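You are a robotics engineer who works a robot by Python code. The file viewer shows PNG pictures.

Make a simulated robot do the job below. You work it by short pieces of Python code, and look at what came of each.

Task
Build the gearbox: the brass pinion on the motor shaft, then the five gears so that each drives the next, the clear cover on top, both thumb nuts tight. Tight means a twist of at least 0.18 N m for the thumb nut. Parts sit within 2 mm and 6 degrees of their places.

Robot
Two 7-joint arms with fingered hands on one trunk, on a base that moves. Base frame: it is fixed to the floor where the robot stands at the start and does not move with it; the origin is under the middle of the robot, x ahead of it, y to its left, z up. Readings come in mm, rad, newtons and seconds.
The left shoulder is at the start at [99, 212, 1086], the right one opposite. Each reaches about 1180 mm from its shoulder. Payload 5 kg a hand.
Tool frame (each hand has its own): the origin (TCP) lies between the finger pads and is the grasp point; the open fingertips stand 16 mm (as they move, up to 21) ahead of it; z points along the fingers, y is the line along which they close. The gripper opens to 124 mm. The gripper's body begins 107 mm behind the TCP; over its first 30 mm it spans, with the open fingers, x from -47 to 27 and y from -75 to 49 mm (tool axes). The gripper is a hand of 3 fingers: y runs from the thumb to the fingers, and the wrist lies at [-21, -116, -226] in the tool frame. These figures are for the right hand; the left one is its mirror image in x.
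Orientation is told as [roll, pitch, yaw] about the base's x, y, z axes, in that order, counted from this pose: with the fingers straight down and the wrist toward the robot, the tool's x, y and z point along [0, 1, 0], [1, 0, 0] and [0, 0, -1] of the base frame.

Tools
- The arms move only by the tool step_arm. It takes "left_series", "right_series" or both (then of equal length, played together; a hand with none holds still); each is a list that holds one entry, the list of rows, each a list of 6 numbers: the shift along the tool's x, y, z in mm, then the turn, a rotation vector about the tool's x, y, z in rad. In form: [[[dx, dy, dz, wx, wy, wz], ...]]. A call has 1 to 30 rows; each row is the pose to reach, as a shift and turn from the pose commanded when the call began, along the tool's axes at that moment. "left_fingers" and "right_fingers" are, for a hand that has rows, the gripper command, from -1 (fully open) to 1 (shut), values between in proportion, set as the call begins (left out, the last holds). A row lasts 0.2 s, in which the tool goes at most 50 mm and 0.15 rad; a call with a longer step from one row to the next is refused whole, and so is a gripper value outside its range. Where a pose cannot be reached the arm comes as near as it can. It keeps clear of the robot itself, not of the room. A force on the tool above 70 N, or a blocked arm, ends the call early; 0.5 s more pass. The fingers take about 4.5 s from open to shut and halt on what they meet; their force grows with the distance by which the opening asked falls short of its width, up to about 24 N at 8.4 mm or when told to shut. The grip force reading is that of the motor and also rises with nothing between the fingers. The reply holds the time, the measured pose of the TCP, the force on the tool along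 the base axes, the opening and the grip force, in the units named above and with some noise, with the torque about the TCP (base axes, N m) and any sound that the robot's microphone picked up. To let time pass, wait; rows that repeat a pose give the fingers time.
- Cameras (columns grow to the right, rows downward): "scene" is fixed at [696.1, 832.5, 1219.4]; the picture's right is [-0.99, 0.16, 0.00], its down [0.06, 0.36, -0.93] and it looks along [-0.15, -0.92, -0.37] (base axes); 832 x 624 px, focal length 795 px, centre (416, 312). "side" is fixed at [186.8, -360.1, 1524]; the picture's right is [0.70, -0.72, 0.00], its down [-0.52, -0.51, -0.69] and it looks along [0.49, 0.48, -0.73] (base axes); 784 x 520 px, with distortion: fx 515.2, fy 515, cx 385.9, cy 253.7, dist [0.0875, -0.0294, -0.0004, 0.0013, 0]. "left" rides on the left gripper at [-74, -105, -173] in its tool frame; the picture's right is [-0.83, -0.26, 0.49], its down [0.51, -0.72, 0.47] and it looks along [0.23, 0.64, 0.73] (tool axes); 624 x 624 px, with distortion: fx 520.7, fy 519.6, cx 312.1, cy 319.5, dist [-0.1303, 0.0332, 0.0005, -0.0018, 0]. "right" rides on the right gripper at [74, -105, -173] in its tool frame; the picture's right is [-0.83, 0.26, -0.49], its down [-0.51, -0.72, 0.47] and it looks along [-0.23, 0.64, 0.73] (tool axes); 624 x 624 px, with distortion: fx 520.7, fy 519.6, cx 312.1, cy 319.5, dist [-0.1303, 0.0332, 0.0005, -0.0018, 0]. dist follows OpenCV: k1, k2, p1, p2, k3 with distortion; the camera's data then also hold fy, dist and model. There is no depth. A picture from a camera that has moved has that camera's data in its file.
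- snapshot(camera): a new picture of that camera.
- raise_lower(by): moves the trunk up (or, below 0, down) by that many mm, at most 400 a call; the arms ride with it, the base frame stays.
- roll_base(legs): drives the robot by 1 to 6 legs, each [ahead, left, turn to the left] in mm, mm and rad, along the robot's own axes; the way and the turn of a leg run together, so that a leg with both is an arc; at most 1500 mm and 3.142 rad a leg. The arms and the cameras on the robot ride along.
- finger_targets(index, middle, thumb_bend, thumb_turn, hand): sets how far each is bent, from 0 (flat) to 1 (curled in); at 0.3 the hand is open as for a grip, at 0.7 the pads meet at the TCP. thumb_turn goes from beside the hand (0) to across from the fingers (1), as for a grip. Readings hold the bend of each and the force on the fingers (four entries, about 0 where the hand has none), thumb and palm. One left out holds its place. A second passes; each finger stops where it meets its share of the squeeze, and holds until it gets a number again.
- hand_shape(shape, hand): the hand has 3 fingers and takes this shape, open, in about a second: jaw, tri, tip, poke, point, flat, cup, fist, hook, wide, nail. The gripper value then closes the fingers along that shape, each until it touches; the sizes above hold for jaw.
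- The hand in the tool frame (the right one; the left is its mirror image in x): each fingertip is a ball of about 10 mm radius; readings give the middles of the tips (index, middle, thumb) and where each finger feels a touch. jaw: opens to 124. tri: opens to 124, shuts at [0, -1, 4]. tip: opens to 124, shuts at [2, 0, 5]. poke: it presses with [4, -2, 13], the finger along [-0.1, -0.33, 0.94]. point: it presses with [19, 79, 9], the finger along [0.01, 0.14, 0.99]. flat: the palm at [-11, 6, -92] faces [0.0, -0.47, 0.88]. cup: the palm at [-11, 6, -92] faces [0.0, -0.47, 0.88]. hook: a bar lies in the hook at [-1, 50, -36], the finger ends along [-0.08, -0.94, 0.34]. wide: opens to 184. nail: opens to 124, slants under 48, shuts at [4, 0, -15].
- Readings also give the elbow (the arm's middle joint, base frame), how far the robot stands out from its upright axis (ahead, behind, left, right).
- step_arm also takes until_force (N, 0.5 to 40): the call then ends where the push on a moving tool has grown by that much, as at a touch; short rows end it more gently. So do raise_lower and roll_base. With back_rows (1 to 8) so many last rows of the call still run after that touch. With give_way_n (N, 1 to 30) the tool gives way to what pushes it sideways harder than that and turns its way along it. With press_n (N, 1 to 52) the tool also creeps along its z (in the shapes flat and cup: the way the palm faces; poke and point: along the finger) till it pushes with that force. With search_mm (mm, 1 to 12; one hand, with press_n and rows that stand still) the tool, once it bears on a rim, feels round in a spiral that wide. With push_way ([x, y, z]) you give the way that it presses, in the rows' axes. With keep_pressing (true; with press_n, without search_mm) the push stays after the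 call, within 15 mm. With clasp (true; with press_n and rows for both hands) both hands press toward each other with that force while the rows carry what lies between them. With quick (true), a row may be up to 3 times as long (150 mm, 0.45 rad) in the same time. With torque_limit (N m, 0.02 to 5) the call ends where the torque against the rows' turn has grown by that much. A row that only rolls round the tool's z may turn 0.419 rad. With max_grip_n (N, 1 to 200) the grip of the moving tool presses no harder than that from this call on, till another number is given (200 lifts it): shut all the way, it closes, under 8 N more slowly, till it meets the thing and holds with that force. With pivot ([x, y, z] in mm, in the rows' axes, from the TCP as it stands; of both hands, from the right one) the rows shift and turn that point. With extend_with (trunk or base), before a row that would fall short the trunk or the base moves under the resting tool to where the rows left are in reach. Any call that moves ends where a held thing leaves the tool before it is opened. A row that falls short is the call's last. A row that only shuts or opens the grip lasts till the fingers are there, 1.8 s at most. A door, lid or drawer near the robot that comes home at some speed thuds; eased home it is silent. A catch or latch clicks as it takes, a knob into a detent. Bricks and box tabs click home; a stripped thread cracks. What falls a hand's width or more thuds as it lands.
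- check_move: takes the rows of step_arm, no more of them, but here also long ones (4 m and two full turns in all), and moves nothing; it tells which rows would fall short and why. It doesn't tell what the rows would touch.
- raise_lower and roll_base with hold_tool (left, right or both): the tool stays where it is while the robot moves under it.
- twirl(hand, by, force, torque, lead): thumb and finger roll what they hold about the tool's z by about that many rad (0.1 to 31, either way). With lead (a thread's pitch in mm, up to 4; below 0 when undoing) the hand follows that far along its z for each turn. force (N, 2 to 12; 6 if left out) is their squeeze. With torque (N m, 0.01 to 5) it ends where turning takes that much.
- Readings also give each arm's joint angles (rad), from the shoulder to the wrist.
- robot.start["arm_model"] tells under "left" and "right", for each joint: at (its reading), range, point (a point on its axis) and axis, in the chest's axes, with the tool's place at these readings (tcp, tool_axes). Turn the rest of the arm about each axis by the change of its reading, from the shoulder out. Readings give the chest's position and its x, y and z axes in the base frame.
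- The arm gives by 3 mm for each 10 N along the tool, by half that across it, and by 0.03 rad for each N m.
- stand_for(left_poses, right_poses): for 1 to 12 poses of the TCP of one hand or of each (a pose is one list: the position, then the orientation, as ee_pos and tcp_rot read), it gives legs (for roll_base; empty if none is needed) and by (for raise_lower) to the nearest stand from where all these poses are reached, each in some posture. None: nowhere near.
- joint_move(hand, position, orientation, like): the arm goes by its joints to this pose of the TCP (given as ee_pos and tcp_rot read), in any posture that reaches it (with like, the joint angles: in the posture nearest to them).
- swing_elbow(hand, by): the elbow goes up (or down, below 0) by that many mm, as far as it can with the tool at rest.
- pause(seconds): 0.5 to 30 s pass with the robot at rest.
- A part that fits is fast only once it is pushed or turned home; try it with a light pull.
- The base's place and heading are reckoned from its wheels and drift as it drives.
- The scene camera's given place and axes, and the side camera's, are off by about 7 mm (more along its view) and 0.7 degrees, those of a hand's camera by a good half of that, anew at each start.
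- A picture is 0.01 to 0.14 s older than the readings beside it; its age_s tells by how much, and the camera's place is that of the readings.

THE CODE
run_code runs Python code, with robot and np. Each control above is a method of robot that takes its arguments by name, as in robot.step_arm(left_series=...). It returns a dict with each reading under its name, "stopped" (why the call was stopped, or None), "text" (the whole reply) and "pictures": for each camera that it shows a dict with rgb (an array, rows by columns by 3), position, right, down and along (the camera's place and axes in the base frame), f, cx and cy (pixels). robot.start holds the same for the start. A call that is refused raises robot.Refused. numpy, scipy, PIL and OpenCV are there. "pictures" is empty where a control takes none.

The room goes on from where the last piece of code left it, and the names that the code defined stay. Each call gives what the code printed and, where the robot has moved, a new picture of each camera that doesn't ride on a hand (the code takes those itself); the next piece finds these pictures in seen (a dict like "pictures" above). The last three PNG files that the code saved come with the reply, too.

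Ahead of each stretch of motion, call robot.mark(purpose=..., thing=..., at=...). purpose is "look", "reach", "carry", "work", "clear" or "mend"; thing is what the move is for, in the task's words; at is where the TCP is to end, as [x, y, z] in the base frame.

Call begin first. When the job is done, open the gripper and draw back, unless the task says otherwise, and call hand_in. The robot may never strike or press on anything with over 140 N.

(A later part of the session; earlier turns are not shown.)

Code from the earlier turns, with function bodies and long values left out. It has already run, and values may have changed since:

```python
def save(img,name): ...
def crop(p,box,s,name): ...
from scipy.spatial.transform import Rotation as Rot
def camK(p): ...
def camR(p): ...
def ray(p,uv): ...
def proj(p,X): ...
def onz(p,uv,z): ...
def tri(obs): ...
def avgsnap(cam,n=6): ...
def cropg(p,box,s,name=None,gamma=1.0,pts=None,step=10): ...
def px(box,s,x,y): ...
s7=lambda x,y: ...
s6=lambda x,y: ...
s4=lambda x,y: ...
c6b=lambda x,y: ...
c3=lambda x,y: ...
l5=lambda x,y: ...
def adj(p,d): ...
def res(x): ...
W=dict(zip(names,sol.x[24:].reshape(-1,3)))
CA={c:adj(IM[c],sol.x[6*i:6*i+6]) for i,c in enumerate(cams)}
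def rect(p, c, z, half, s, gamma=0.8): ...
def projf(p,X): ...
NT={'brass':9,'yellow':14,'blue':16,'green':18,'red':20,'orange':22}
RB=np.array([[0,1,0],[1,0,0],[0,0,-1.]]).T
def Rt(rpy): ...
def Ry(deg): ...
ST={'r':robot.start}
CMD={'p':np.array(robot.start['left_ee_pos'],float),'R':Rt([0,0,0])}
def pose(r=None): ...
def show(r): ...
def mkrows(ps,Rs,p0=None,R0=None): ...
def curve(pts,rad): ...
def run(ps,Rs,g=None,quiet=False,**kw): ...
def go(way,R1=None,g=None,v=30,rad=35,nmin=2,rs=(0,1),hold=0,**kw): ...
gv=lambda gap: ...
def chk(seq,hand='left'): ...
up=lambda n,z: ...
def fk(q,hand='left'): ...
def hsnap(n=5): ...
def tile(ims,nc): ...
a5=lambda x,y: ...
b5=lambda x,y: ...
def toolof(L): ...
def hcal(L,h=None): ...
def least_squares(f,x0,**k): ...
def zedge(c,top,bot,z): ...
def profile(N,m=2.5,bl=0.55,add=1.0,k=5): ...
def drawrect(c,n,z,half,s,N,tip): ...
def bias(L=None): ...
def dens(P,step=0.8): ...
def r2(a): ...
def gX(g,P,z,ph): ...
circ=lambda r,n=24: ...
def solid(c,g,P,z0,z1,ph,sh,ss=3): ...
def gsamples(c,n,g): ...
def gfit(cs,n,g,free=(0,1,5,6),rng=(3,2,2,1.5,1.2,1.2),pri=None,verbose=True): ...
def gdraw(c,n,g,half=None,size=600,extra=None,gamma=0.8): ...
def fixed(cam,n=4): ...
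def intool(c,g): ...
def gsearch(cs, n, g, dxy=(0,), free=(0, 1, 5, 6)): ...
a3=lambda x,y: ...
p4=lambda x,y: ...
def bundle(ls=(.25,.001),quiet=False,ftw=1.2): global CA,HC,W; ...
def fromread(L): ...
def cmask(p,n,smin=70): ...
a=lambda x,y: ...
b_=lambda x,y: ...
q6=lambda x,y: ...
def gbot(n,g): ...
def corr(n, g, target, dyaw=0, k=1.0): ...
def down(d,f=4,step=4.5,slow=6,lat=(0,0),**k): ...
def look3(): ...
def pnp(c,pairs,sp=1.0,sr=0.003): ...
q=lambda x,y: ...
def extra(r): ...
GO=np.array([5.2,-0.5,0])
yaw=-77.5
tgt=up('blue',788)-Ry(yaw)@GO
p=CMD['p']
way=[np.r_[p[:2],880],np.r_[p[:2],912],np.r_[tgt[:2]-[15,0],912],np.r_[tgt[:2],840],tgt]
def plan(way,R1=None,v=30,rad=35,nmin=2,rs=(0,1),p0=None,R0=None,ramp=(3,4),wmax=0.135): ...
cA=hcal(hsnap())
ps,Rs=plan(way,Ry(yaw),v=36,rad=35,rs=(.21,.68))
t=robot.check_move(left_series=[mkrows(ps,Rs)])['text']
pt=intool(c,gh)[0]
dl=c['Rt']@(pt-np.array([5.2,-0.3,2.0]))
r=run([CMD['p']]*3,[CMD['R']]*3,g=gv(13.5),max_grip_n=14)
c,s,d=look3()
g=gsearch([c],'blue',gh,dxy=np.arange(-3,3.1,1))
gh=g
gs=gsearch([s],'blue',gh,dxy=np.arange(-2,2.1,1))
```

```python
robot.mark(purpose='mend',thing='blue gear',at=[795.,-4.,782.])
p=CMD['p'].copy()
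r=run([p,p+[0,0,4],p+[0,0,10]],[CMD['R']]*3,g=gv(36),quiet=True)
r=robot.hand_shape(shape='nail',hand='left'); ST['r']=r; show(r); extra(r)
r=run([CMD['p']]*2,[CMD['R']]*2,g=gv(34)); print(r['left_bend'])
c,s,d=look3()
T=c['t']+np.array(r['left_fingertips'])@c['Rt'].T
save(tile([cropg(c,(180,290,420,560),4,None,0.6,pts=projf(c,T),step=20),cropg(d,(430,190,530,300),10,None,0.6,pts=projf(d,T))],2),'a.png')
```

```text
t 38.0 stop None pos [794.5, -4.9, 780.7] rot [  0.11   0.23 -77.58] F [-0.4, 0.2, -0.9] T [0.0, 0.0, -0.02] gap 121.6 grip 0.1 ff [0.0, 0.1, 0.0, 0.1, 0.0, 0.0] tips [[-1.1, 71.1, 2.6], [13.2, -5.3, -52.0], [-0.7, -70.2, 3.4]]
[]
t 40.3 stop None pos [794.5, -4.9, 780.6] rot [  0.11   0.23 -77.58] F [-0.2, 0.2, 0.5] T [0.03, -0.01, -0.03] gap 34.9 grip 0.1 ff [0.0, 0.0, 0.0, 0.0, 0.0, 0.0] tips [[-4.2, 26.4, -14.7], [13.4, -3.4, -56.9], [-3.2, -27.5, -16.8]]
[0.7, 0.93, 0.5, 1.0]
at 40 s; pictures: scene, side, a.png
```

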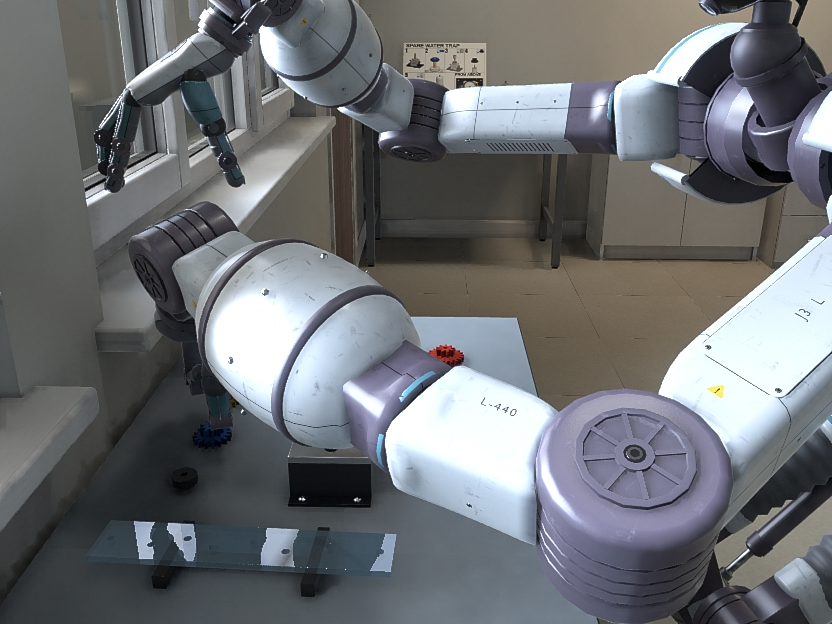

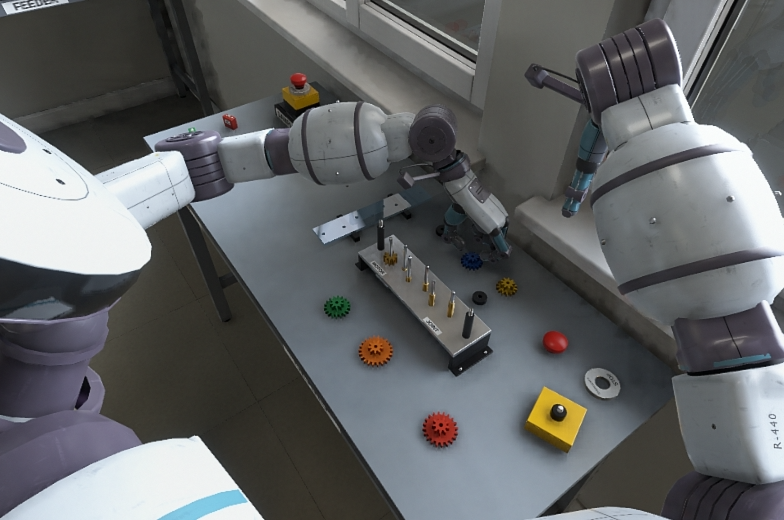

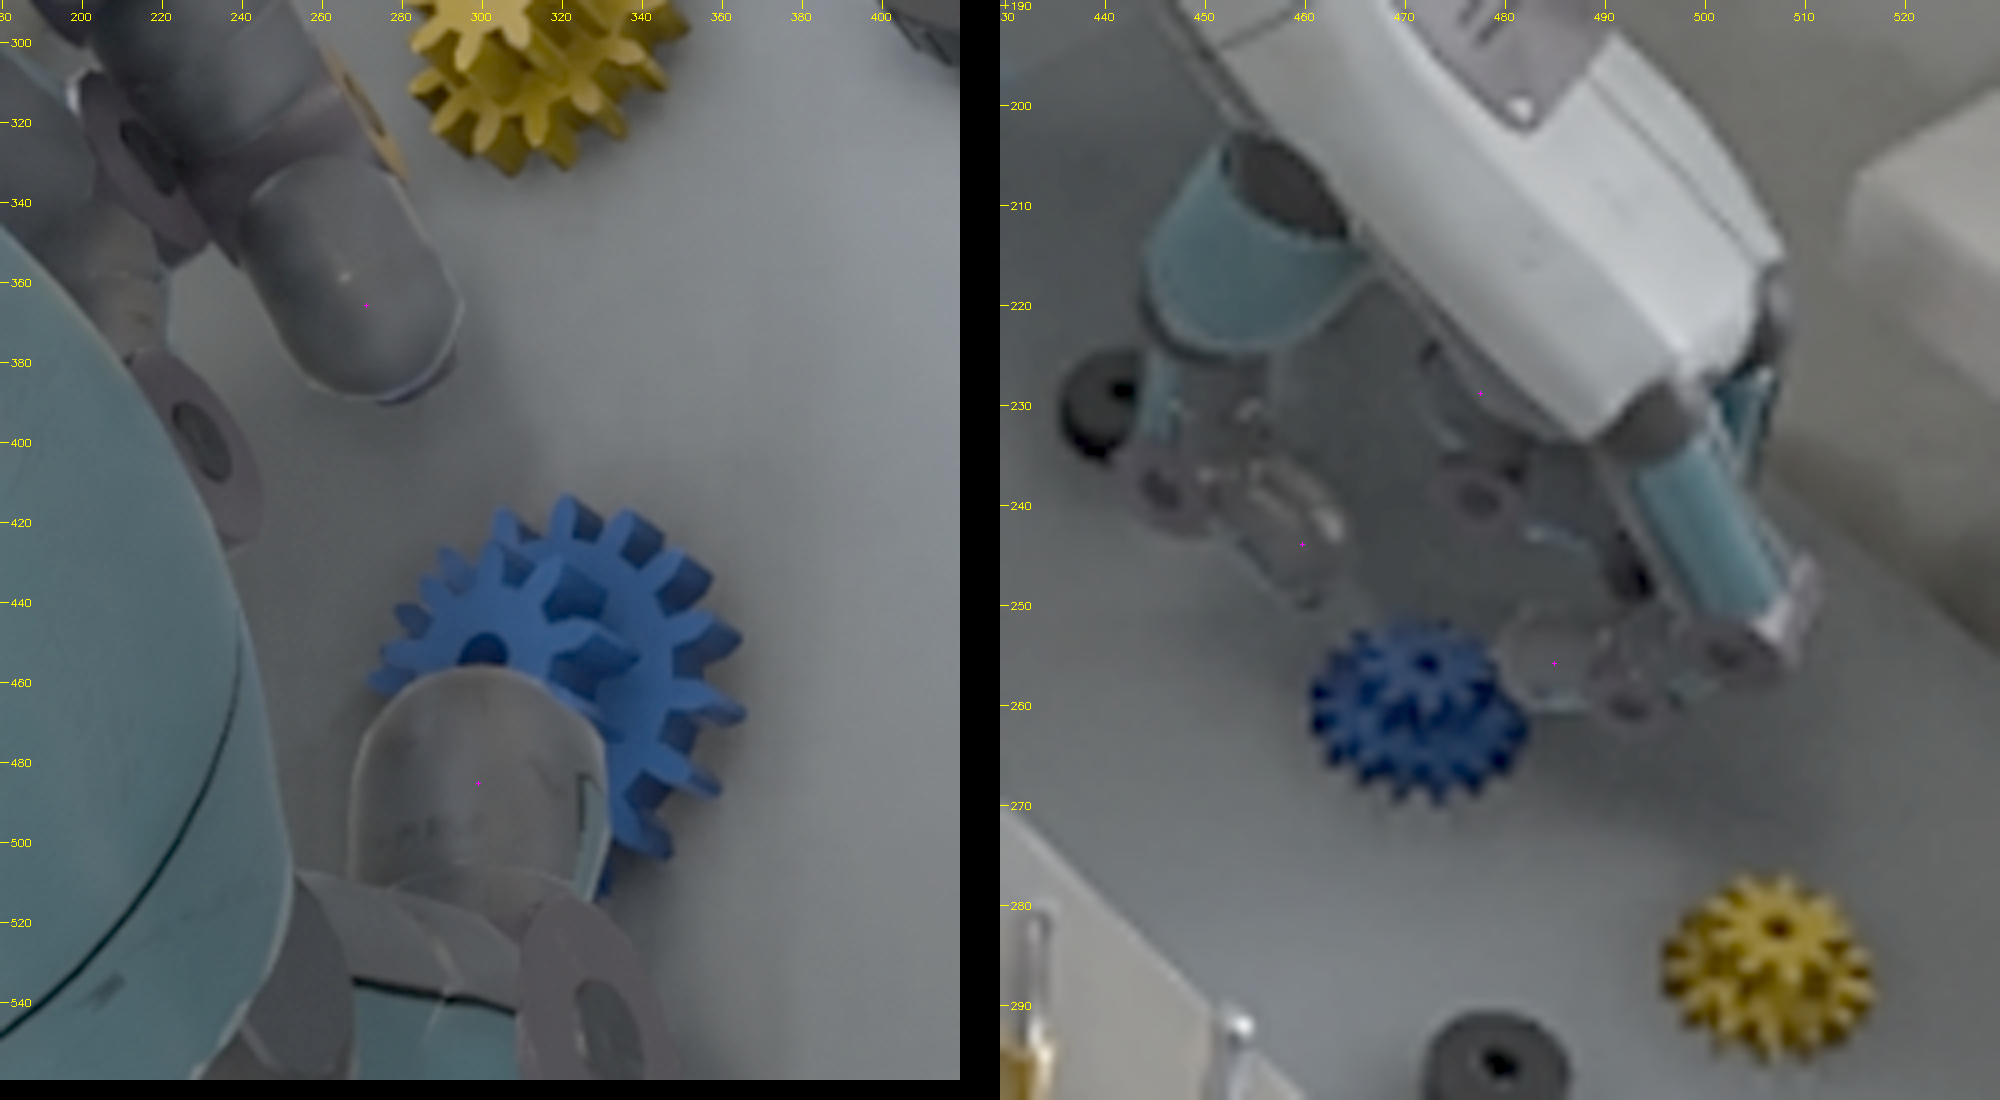

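```python
g=gsearch([c],'blue',gh,dxy=np.arange(-2,2.1,1)); print(intool(c,g),c['t']); gh=g
yaw=np.degrees(g[5])%40-30-80; print(yaw)
GN=np.array([-7.2,-0.4,-14.5])
b=c['t']-CMD['p']
tgt=g[:3]-Ry(yaw)@GN-b
robot.mark(purpose='reach',thing='blue gear',at=[float(x) for x in tgt-[0,0,3]])
r=go([tgt+[0,0,18],tgt],Ry(yaw),g=gv(30),v=8,rad=10,rs=(0,.55))
c,s,d=look3(); g=gsearch([c],'blue',gh,dxy=np.arange(-2,2.1,1)); print(intool(c,g),c['t']); gh=g
r=run([CMD['p']-[0,0,z] for z in np.arange(1,7.1,1)],[CMD['R']]*7,until_force=2.5); print(r.get('left_touch'))
c,s,d=look3(); g=gsearch([c],'blue',gh,dxy=np.arange(-2,2.1,1)); print(intool(c,g),c['t']); gh=g
T=c['t']+np.array(r['left_fingertips'])@c['Rt'].T
save(tile([gdraw(c,'blue',g,extra=T),gdraw(s,'blue',g,extra=T),gdraw(d,'blue',g,extra=T)],3),'a.png')
```

```text
blue pos [ 7.9998e+02 -1.1000e-01  7.6951e+02] tilt [0. 0.] ph 20.5 5.9 n 347 med 0.18
(array([ 6.05067474, -1.75121569, 11.08299114]), array([ 0.00260675, -0.0030365 , -0.99999199])) [794.42844101  -3.17241001 780.57562442]
-89.46110010200917
t 42.1 stop None pos [808.4, -0.1, 755.3] rot [ 1.100e-01  6.000e-02 -8.938e+01] F [0.5, -0.9, -0.1] T [-0.01, 0.01, 0.03] gap 30.6 grip 0.1 ff [0.1, 0.1, 0.1, 0.0, 0.0, 0.1] tips [[-3.6, 24.7, -14.7], [13.4, -3.4, -56.9], [-3.6, -26.4, -15.5]]
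blue pos [ 8.0073e+02 -5.5000e-01  7.6951e+02] tilt [0. 0.] ph 20.9 6.3 n 391 med 0.19
(array([ -6.89744849,  -0.07823208, -13.18750631]), array([ 0.00234849, -0.00221175, -0.9999948 ])) [ 8.07656924e+02 -5.17871225e-01  7.56342400e+02]
t 43.7 stop stopped in row 6 (left hand): the force on the tool changed by as much as was asked; the commanded pose now lies on the row's line, as far along as the tool got pos [808.9, -0.8, 753.5] rot [ 1.100e-01 -6.000e-02 -8.938e+01] F [0.6, 0.0, 2.0] T [-0.03, 0.01, 0.02] gap 29.1 grip 0.0 ff [1.8, 0.1, 0.1, 0.0, 0.0, 0.0] tips [[-3.9, 25.1, -14.0], [13.4, -3.4, -56.9], [-3.6, -26.4, -15.5]]
[[-5.4, 18.8, -5.2], None, None]
blue pos [8.0044e+02 5.0000e-02 7.6951e+02] tilt [0. 0.] ph 20.8 6.2 n 395 med 0.21
(array([ -6.72957028,  -0.89082359, -15.2518446 ]), array([ 3.98252317e-03, -5.39651238e-05, -9.99992068e-01])) [ 8.07240826e+02 -7.62504378e-01  7.54288841e+02]
at 44 s; pictures: scene, side, a.png
```

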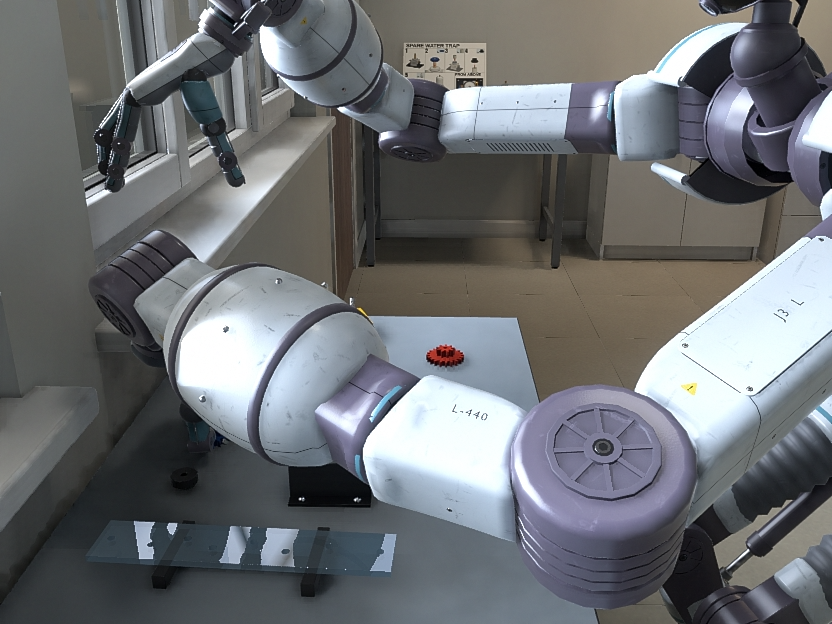

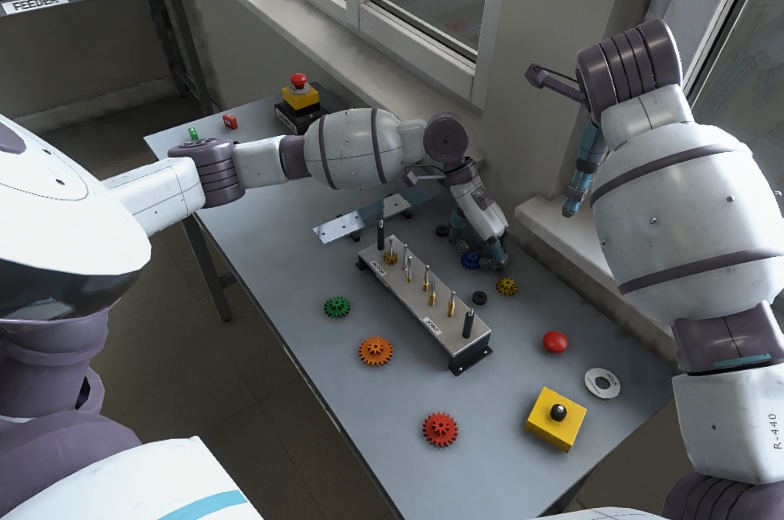

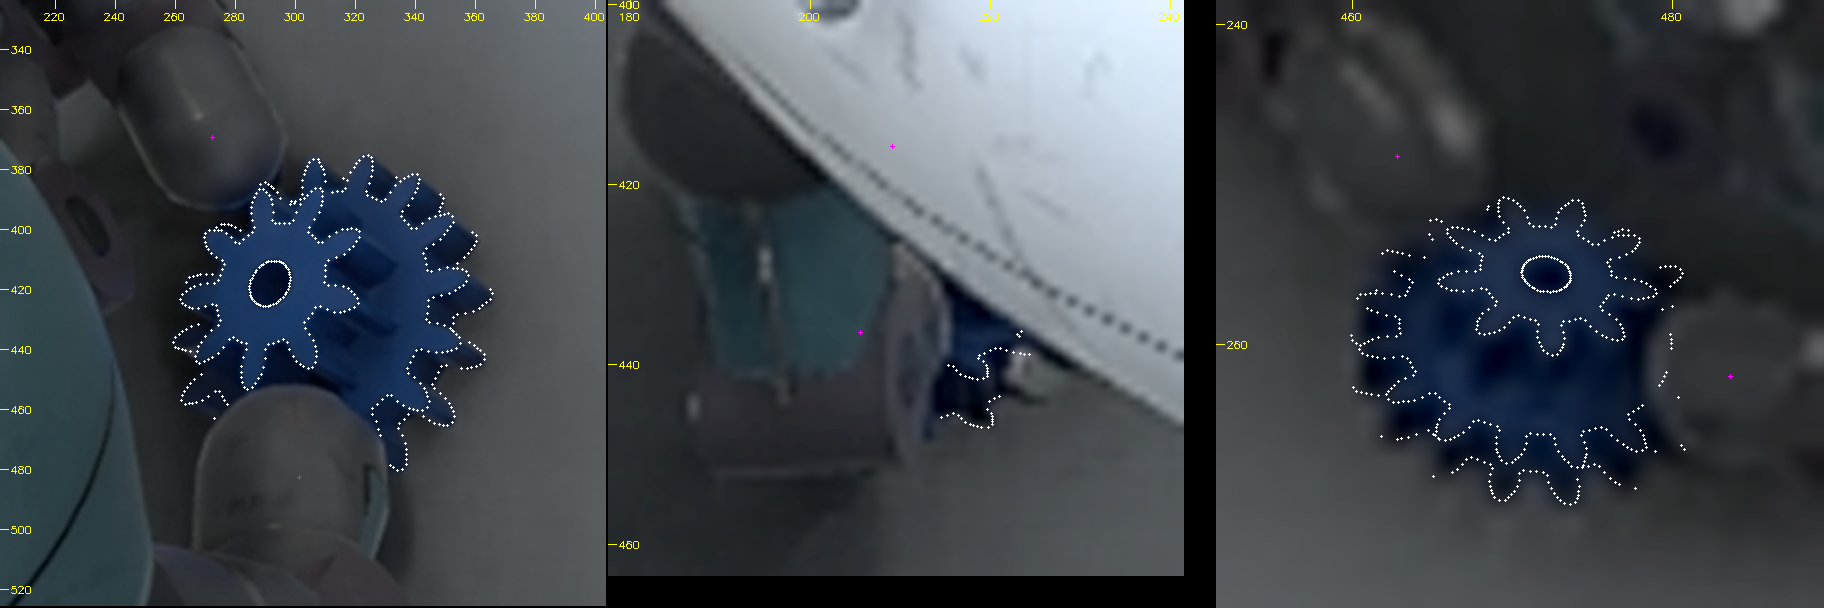

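```python
p=CMD['p']+[0,0,.3]
r=run([p]*3,[CMD['R']]*3,g=1,max_grip_n=12); print(r.get('left_touch'),r.get('left_mean force'))
c,s,d=look3(); g=gsearch([c],'blue',gh,dxy=np.arange(-2,2.1,1)); print(intool(c,g),c['t'],projf(c,g[:3])); gh=g; cg=c
im1=gdraw(c,'blue',g)
save(tile([im1,gdraw(d,'blue',g)],2),'a.png')
```

```text
t 46.0 stop None pos [809.1, -0.8, 753.8] rot [ 1.100e-01 -6.000e-02 -8.938e+01] F [0.6, -0.6, 2.4] T [-0.05, 0.03, 0.04] gap 20.8 grip 12.3 ff [9.4, 0.0, 0.0, 0.0, 9.7, 0.0] tips [[-4.5, 20.4, -13.9], [12.5, -4.8, -68.9], [-3.7, -22.3, -17.3]]
[[-6.6, 13.6, -5.0], None, [-5.4, -14.6, -11.3]] [-0.05, -0.01, 1.97]
blue pos [800.71   0.92 769.51] tilt [0. 0.] ph 19.5 3.8 n 337 med 0.22
(array([ -6.5942593 ,  -1.74329238, -14.9761334 ]), array([ 4.24205352e-03,  5.05507345e-04, -9.99990875e-01])) [ 8.07388574e+02 -7.57250737e-01  7.54566670e+02] [[292.10259311 420.34330601]]
at 46 s; pictures: scene, side, a.png
```

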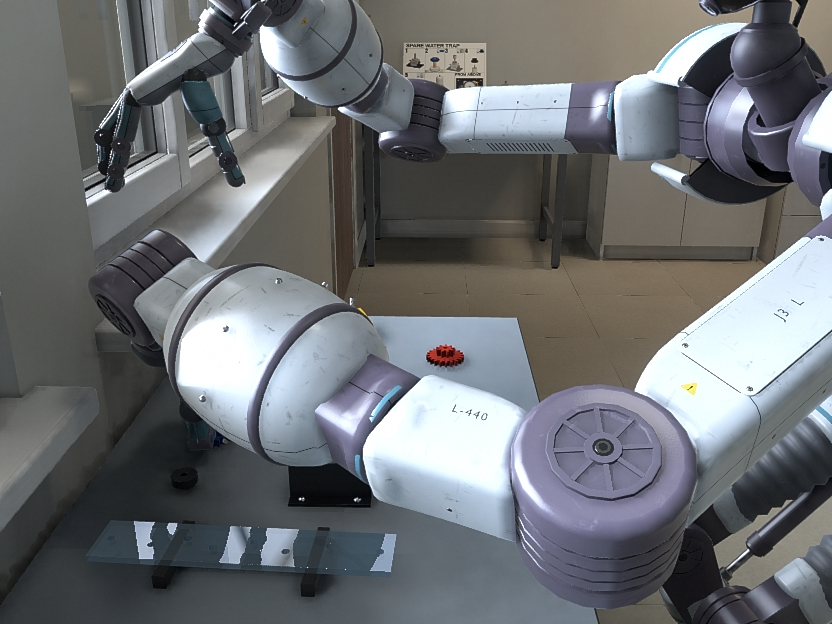

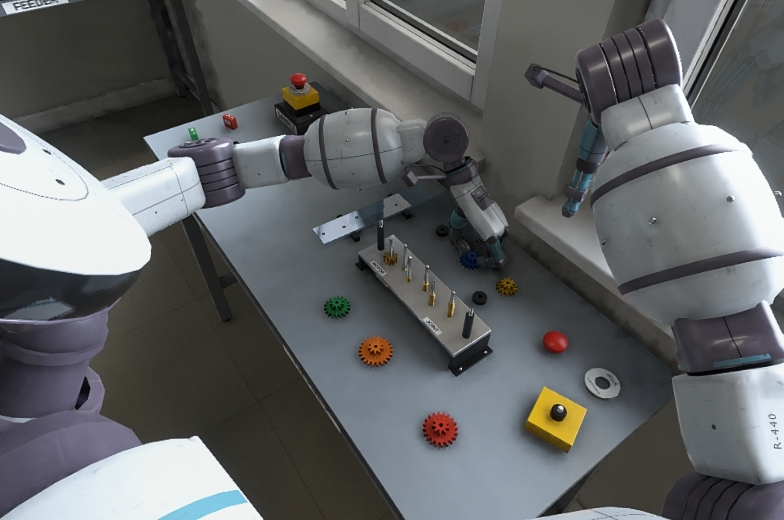

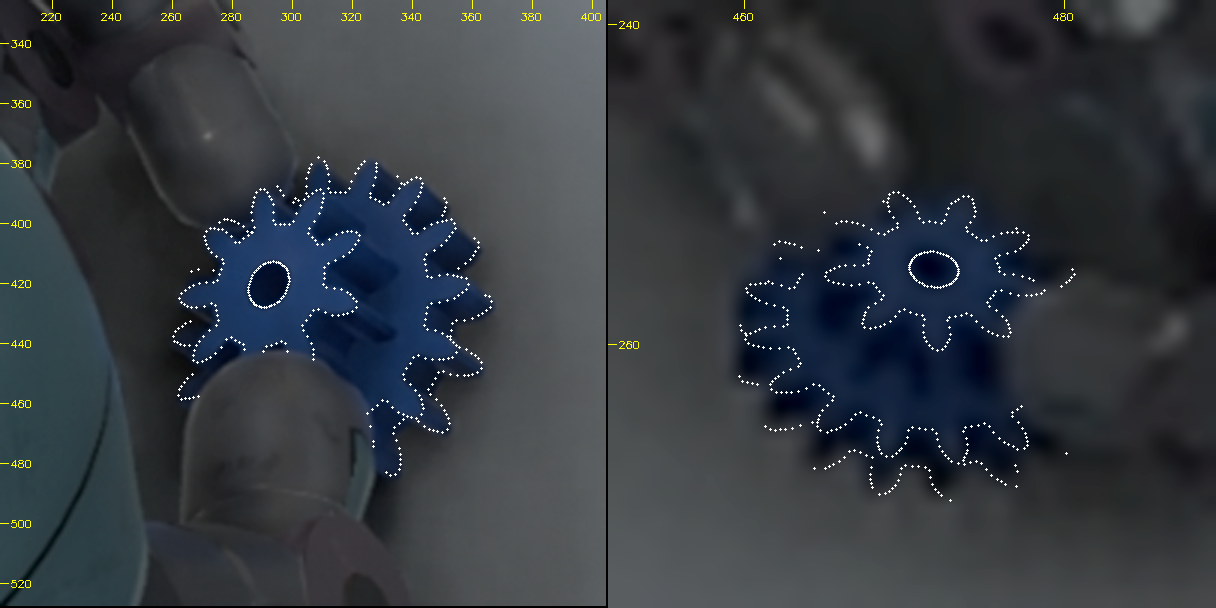

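```python
robot.mark(purpose='carry',thing='blue gear',at=[661.,62.,850.])
p=CMD['p'].copy()
r=run([p+[0,0,z] for z in [1,2.5,5,8]],[CMD['R']]*4); print(r.get('left_touch'))
def track(c0,g0,c1):
    # part pose carried rigidly with the tool
    Q=c1['Rt']@c0['Rt'].T; g=g0.copy(); g[:3]=c1['t']+Q@(g0[:3]-c0['t'])
    M=Q@Rot.from_rotvec([g0[3],g0[4],0]).as_matrix(); ax=M[:,2]; w=np.cross([0,0,1],ax); w=w/max(np.linalg.norm(w),1e-12)*np.arccos(np.clip(ax[2],-1,1))
    Z=Rot.from_rotvec(w).as_matrix().T@M; a=np.arctan2(Z[1,0],Z[0,0]); g[3:5]=w[:2]; g[5:]+=a; return g
c,s,d=look3(); g=gfit([c,d],'blue',track(cg,gh,c),free=(0,1,2,3,4,5,6),rng=(4,3,3,2,2,1.5,1.2)); print(intool(c,g),projf(c,g[:3]))
save(tile([im1,gdraw(c,'blue',g),gdraw(d,'blue',g)],3),'a.png')
```

```text
t 47.2 stop None pos [807.7, -1.3, 760.6] rot [ 2.300e-01  6.000e-02 -8.938e+01] F [0.7, 0.7, -0.4] T [0.01, -0.01, 0.03] gap 20.7 grip 12.3 ff [10.0, 0.0, 0.0, 0.0, 10.8, 0.0] tips [[-4.5, 20.4, -13.9], [13.3, -4.1, -70.2], [-3.7, -22.3, -17.3]]
[[-8.1, 14.1, -4.2], None, [-6.7, -15.4, -10.3]]
blue pos [7.9973e+02 7.1000e-01 7.7737e+02] tilt [3.2 0.3] ph 19.3 4.6 n 695 med 0.2
(array([ -7.30721039,  -2.44241728, -16.38848406]), array([ 0.00750222,  0.05394428, -0.99851576])) [[292.12418491 419.80157172]]
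at 47 s; pictures: scene, side, a.png
```

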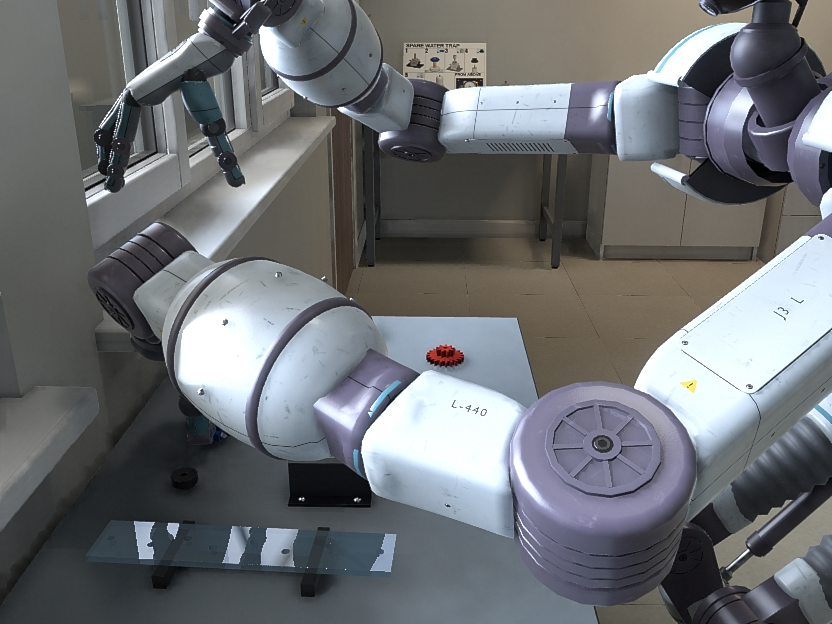

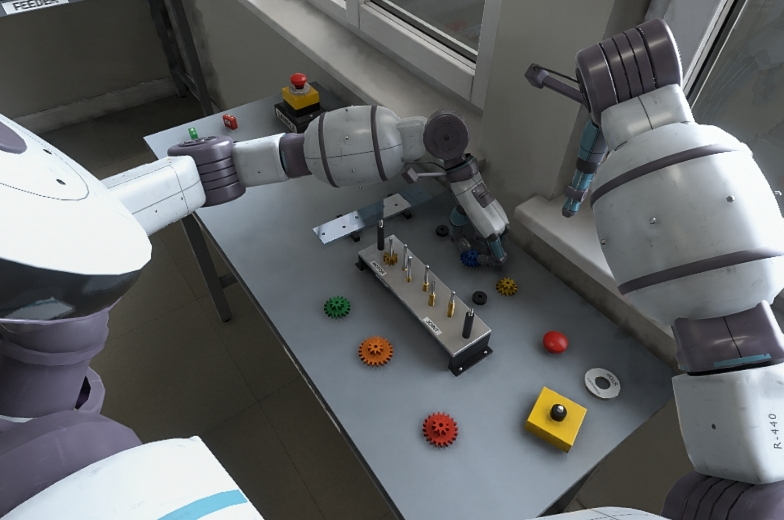

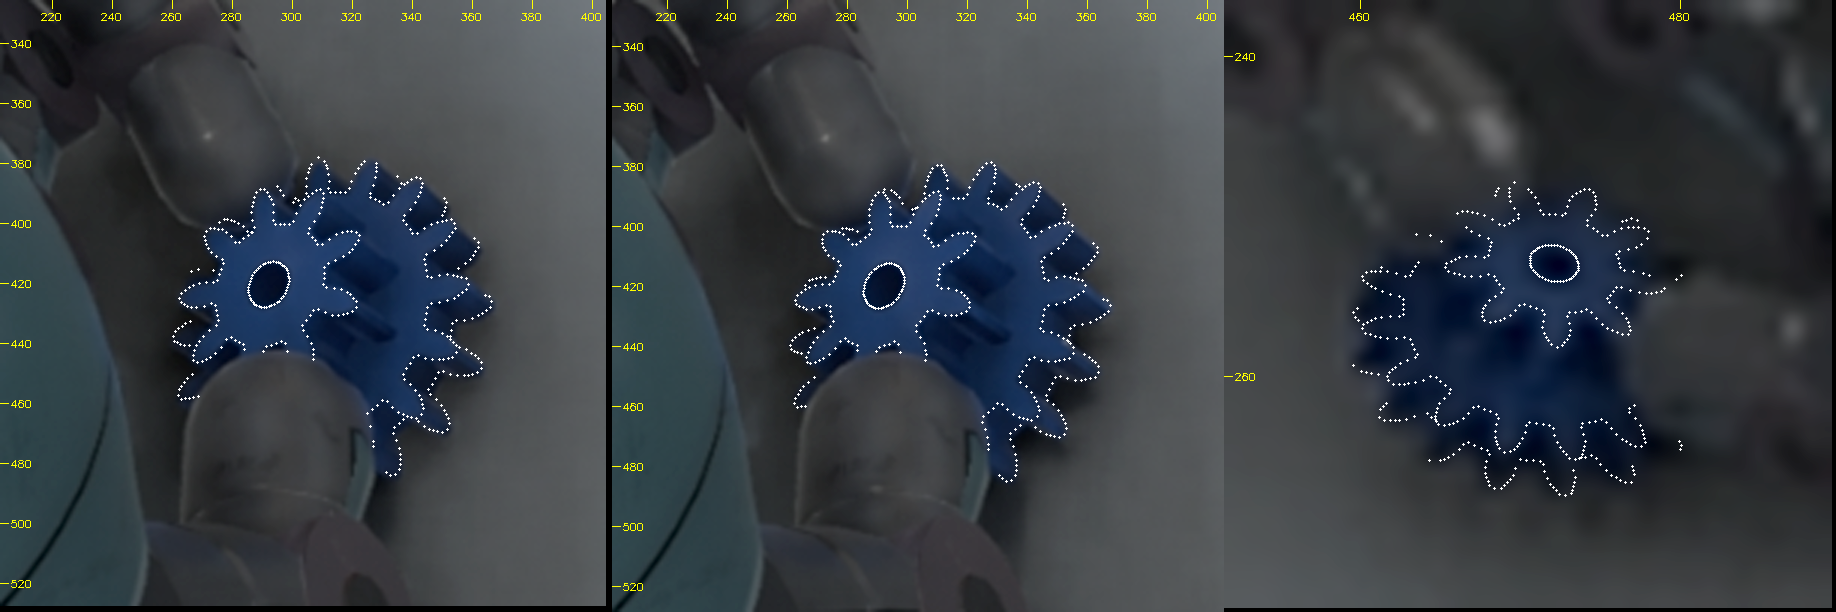

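```python
gh=g; cg=c
r=go([CMD['p']+[-4,2,18],np.array([778,15,800.])],Ry(-55),v=14,rad=20,rs=(.1,1)); print(r.get('left_touch'))
ALL=(0,1,2,3,4,5,6); RNG=(4,3,3,2,2,1.5,1.2)
c,s,d=look3(); g=gfit([c,d],'blue',track(cg,gh,c),free=ALL,rng=RNG); print(intool(c,g),projf(c,g[:3]))
save(tile([gdraw(c,'blue',g),gdraw(s,'blue',g),gdraw(d,'blue',g)],3),'a.png')
```

```text
t 49.2 stop None pos [777.6, 14.9, 798.8] rot [ -0.06   0.17 -55.29] F [-0.1, -1.1, 0.0] T [0.02, 0.02, 0.01] gap 20.4 grip 12.0 ff [9.8, 0.0, 0.1, 0.0, 10.3, 0.0] tips [[-4.5, 20.4, -13.9], [12.7, -3.4, -70.8], [-3.7, -22.3, -17.3]]
[[-6.7, 13.6, -3.8], None, [-6.3, -14.2, -10.6]]
blue pos [772.47  13.86 813.87] tilt [1.9 1.2] ph 13.5 16.2 n 677 med 0.27
(array([ -6.50284743,  -1.1477159 , -13.96298179]), array([-0.00244382,  0.03577792, -0.99935678])) [[292.91644664 420.03931693]]
at 49 s; pictures: scene, side, a.png
```

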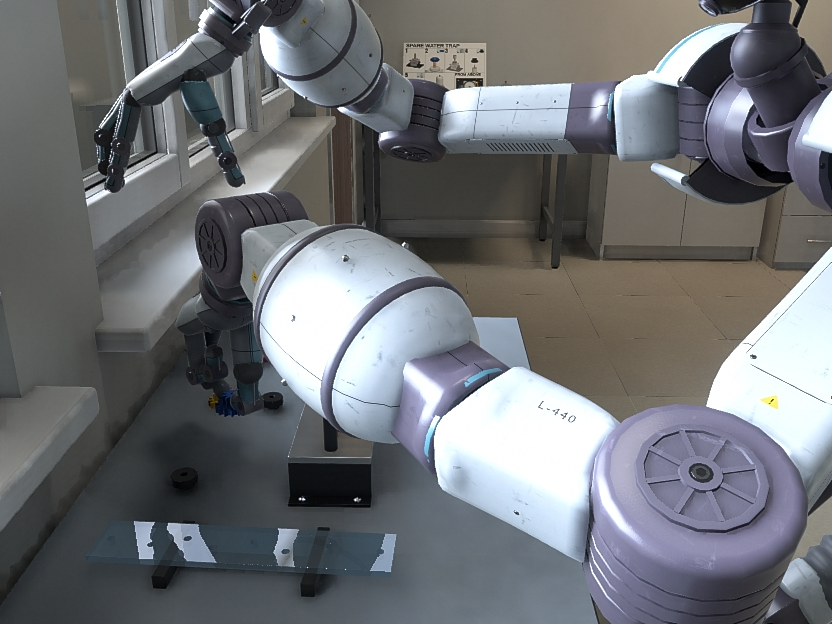

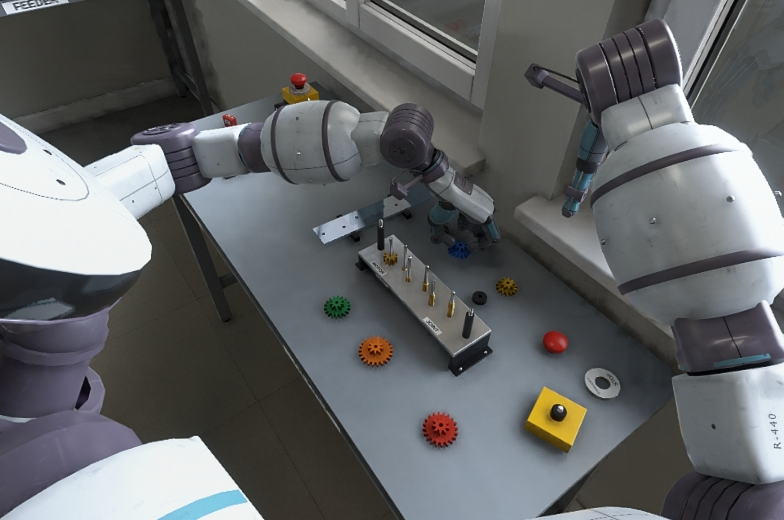

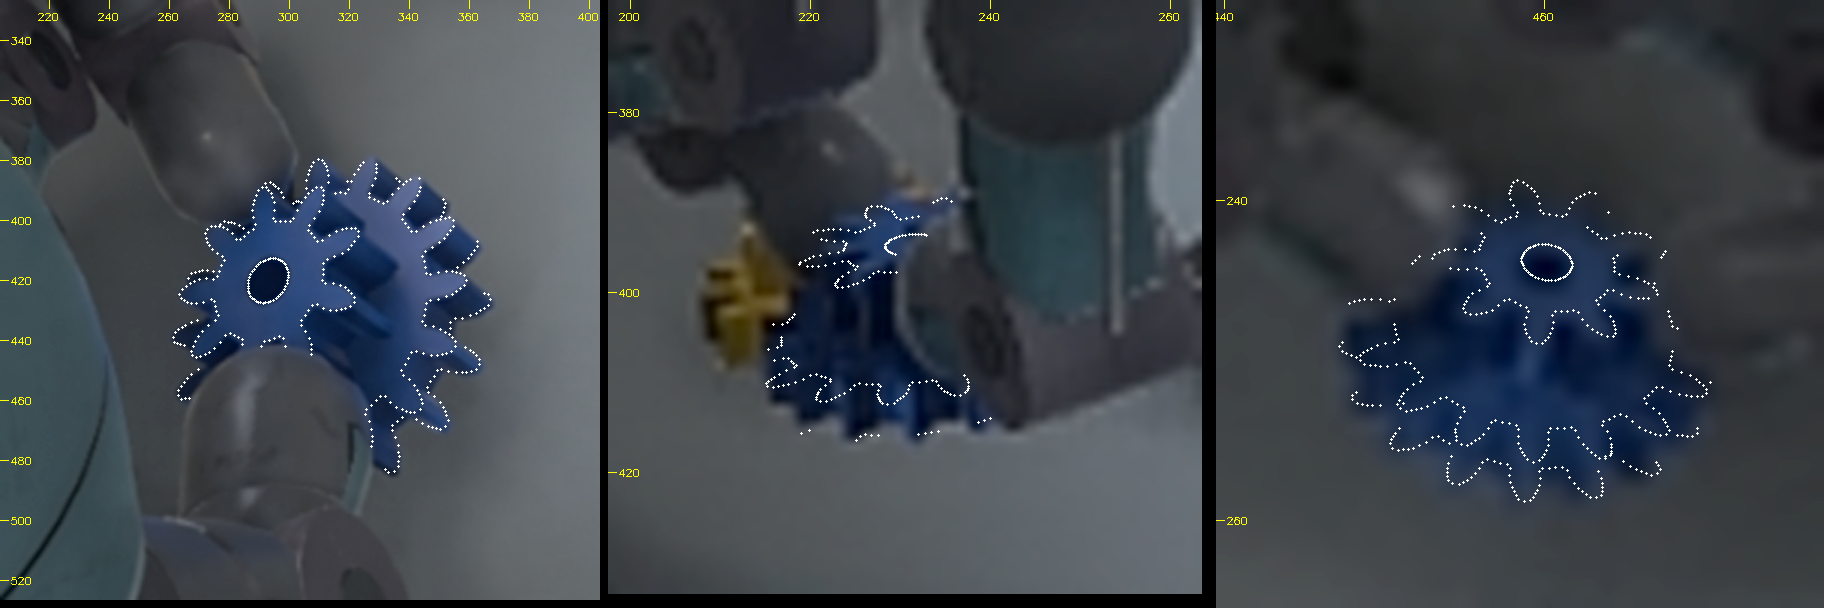

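```python
gh=g; cg=c
def meshphase(i,pp,N):
    d=W['s%d'%i]-W['s%d'%(i-1)]; al=np.degrees(np.arctan2(d[1],d[0])); u=(pp-al)/40
    return (al+180+(0.5-u)*360/N)%(360/N)
def cyaw(R=None): return np.degrees(Rot.from_matrix((CMD['R'] if R is None else R)@RB.T).as_euler('xyz')[2])
def dyaw_for(n,g,ph,want):
    P=360/NT[n]; d0=ph-np.degrees(g[6]); return d0+P*round((want-cyaw()-d0)/P)
ph=meshphase(1,15,16); dy=dyaw_for('blue',gh,ph,-38); print(ph,dy,cyaw()+dy)
p,R=corr('blue',gh,W['s1'],dy); p[2]+=869-gbot('blue',gh)[2]
way=[np.r_[CMD['p'][:2]-[10,-3],p[2]+14],p+[0,0,14],p]
ps,Rs=plan(way,R,v=22,rad=45)
t=robot.check_move(left_series=[mkrows(ps,Rs)])['text']; print(len(ps),t)
if t.startswith('every'):
    r=run(ps,Rs); print(r.get('left_touch'))
    c,s,d=look3(); g=gfit([c],'blue',track(cg,gh,c),free=(0,1,3,4,5,6),rng=RNG); print(intool(c,g),projf(c,g[:3]))
    save(tile([gdraw(c,'blue',g),gdraw(s,'blue',g,half=60),gdraw(d,'blue',g)],3),'a.png')
    cropg(c,(200,150,624,624),3,'b.png',0.8,pts=projf(c,np.array([W[k+str(i)] for k in 'sb' for i in range(6)])),step=20)
```

```text
12.278520185277948 18.542037027188357 -36.457962972811636
13 every row is in reach
left fingertips at the last pose, as now bent (base frame): [[678.0, 42.0, 888.0], [669.0, 71.0, 944.0], [646.0, 68.0, 889.0]]
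t 52.3 stop None pos [665.3, 57.6, 871.9] rot [  0.11  -2.01 -36.61] F [0.2, 0.4, -0.3] T [0.02, -0.02, 0.0] gap 16.8 grip 12.0 ff [8.7, 0.0, 0.1, 0.0, 8.0, 0.0] tips [[-4.7, 17.3, -15.3], [12.7, -3.4, -70.8], [-4.2, -20.9, -15.5]]
[[-4.4, 10.8, -7.9], None, [-5.9, -13.5, -7.3]]
blue pos [661.9   55.73 888.15] tilt [1.4 6.5] ph 27.9 13.5 n 96 med 0.22
(array([ -5.17388724,  -0.85230278, -13.94968936]), array([ 0.05002567,  0.13957351, -0.98894725])) [[289.88769171 421.03412011]]
at 52 s; pictures: scene, side, a.png, b.png
```

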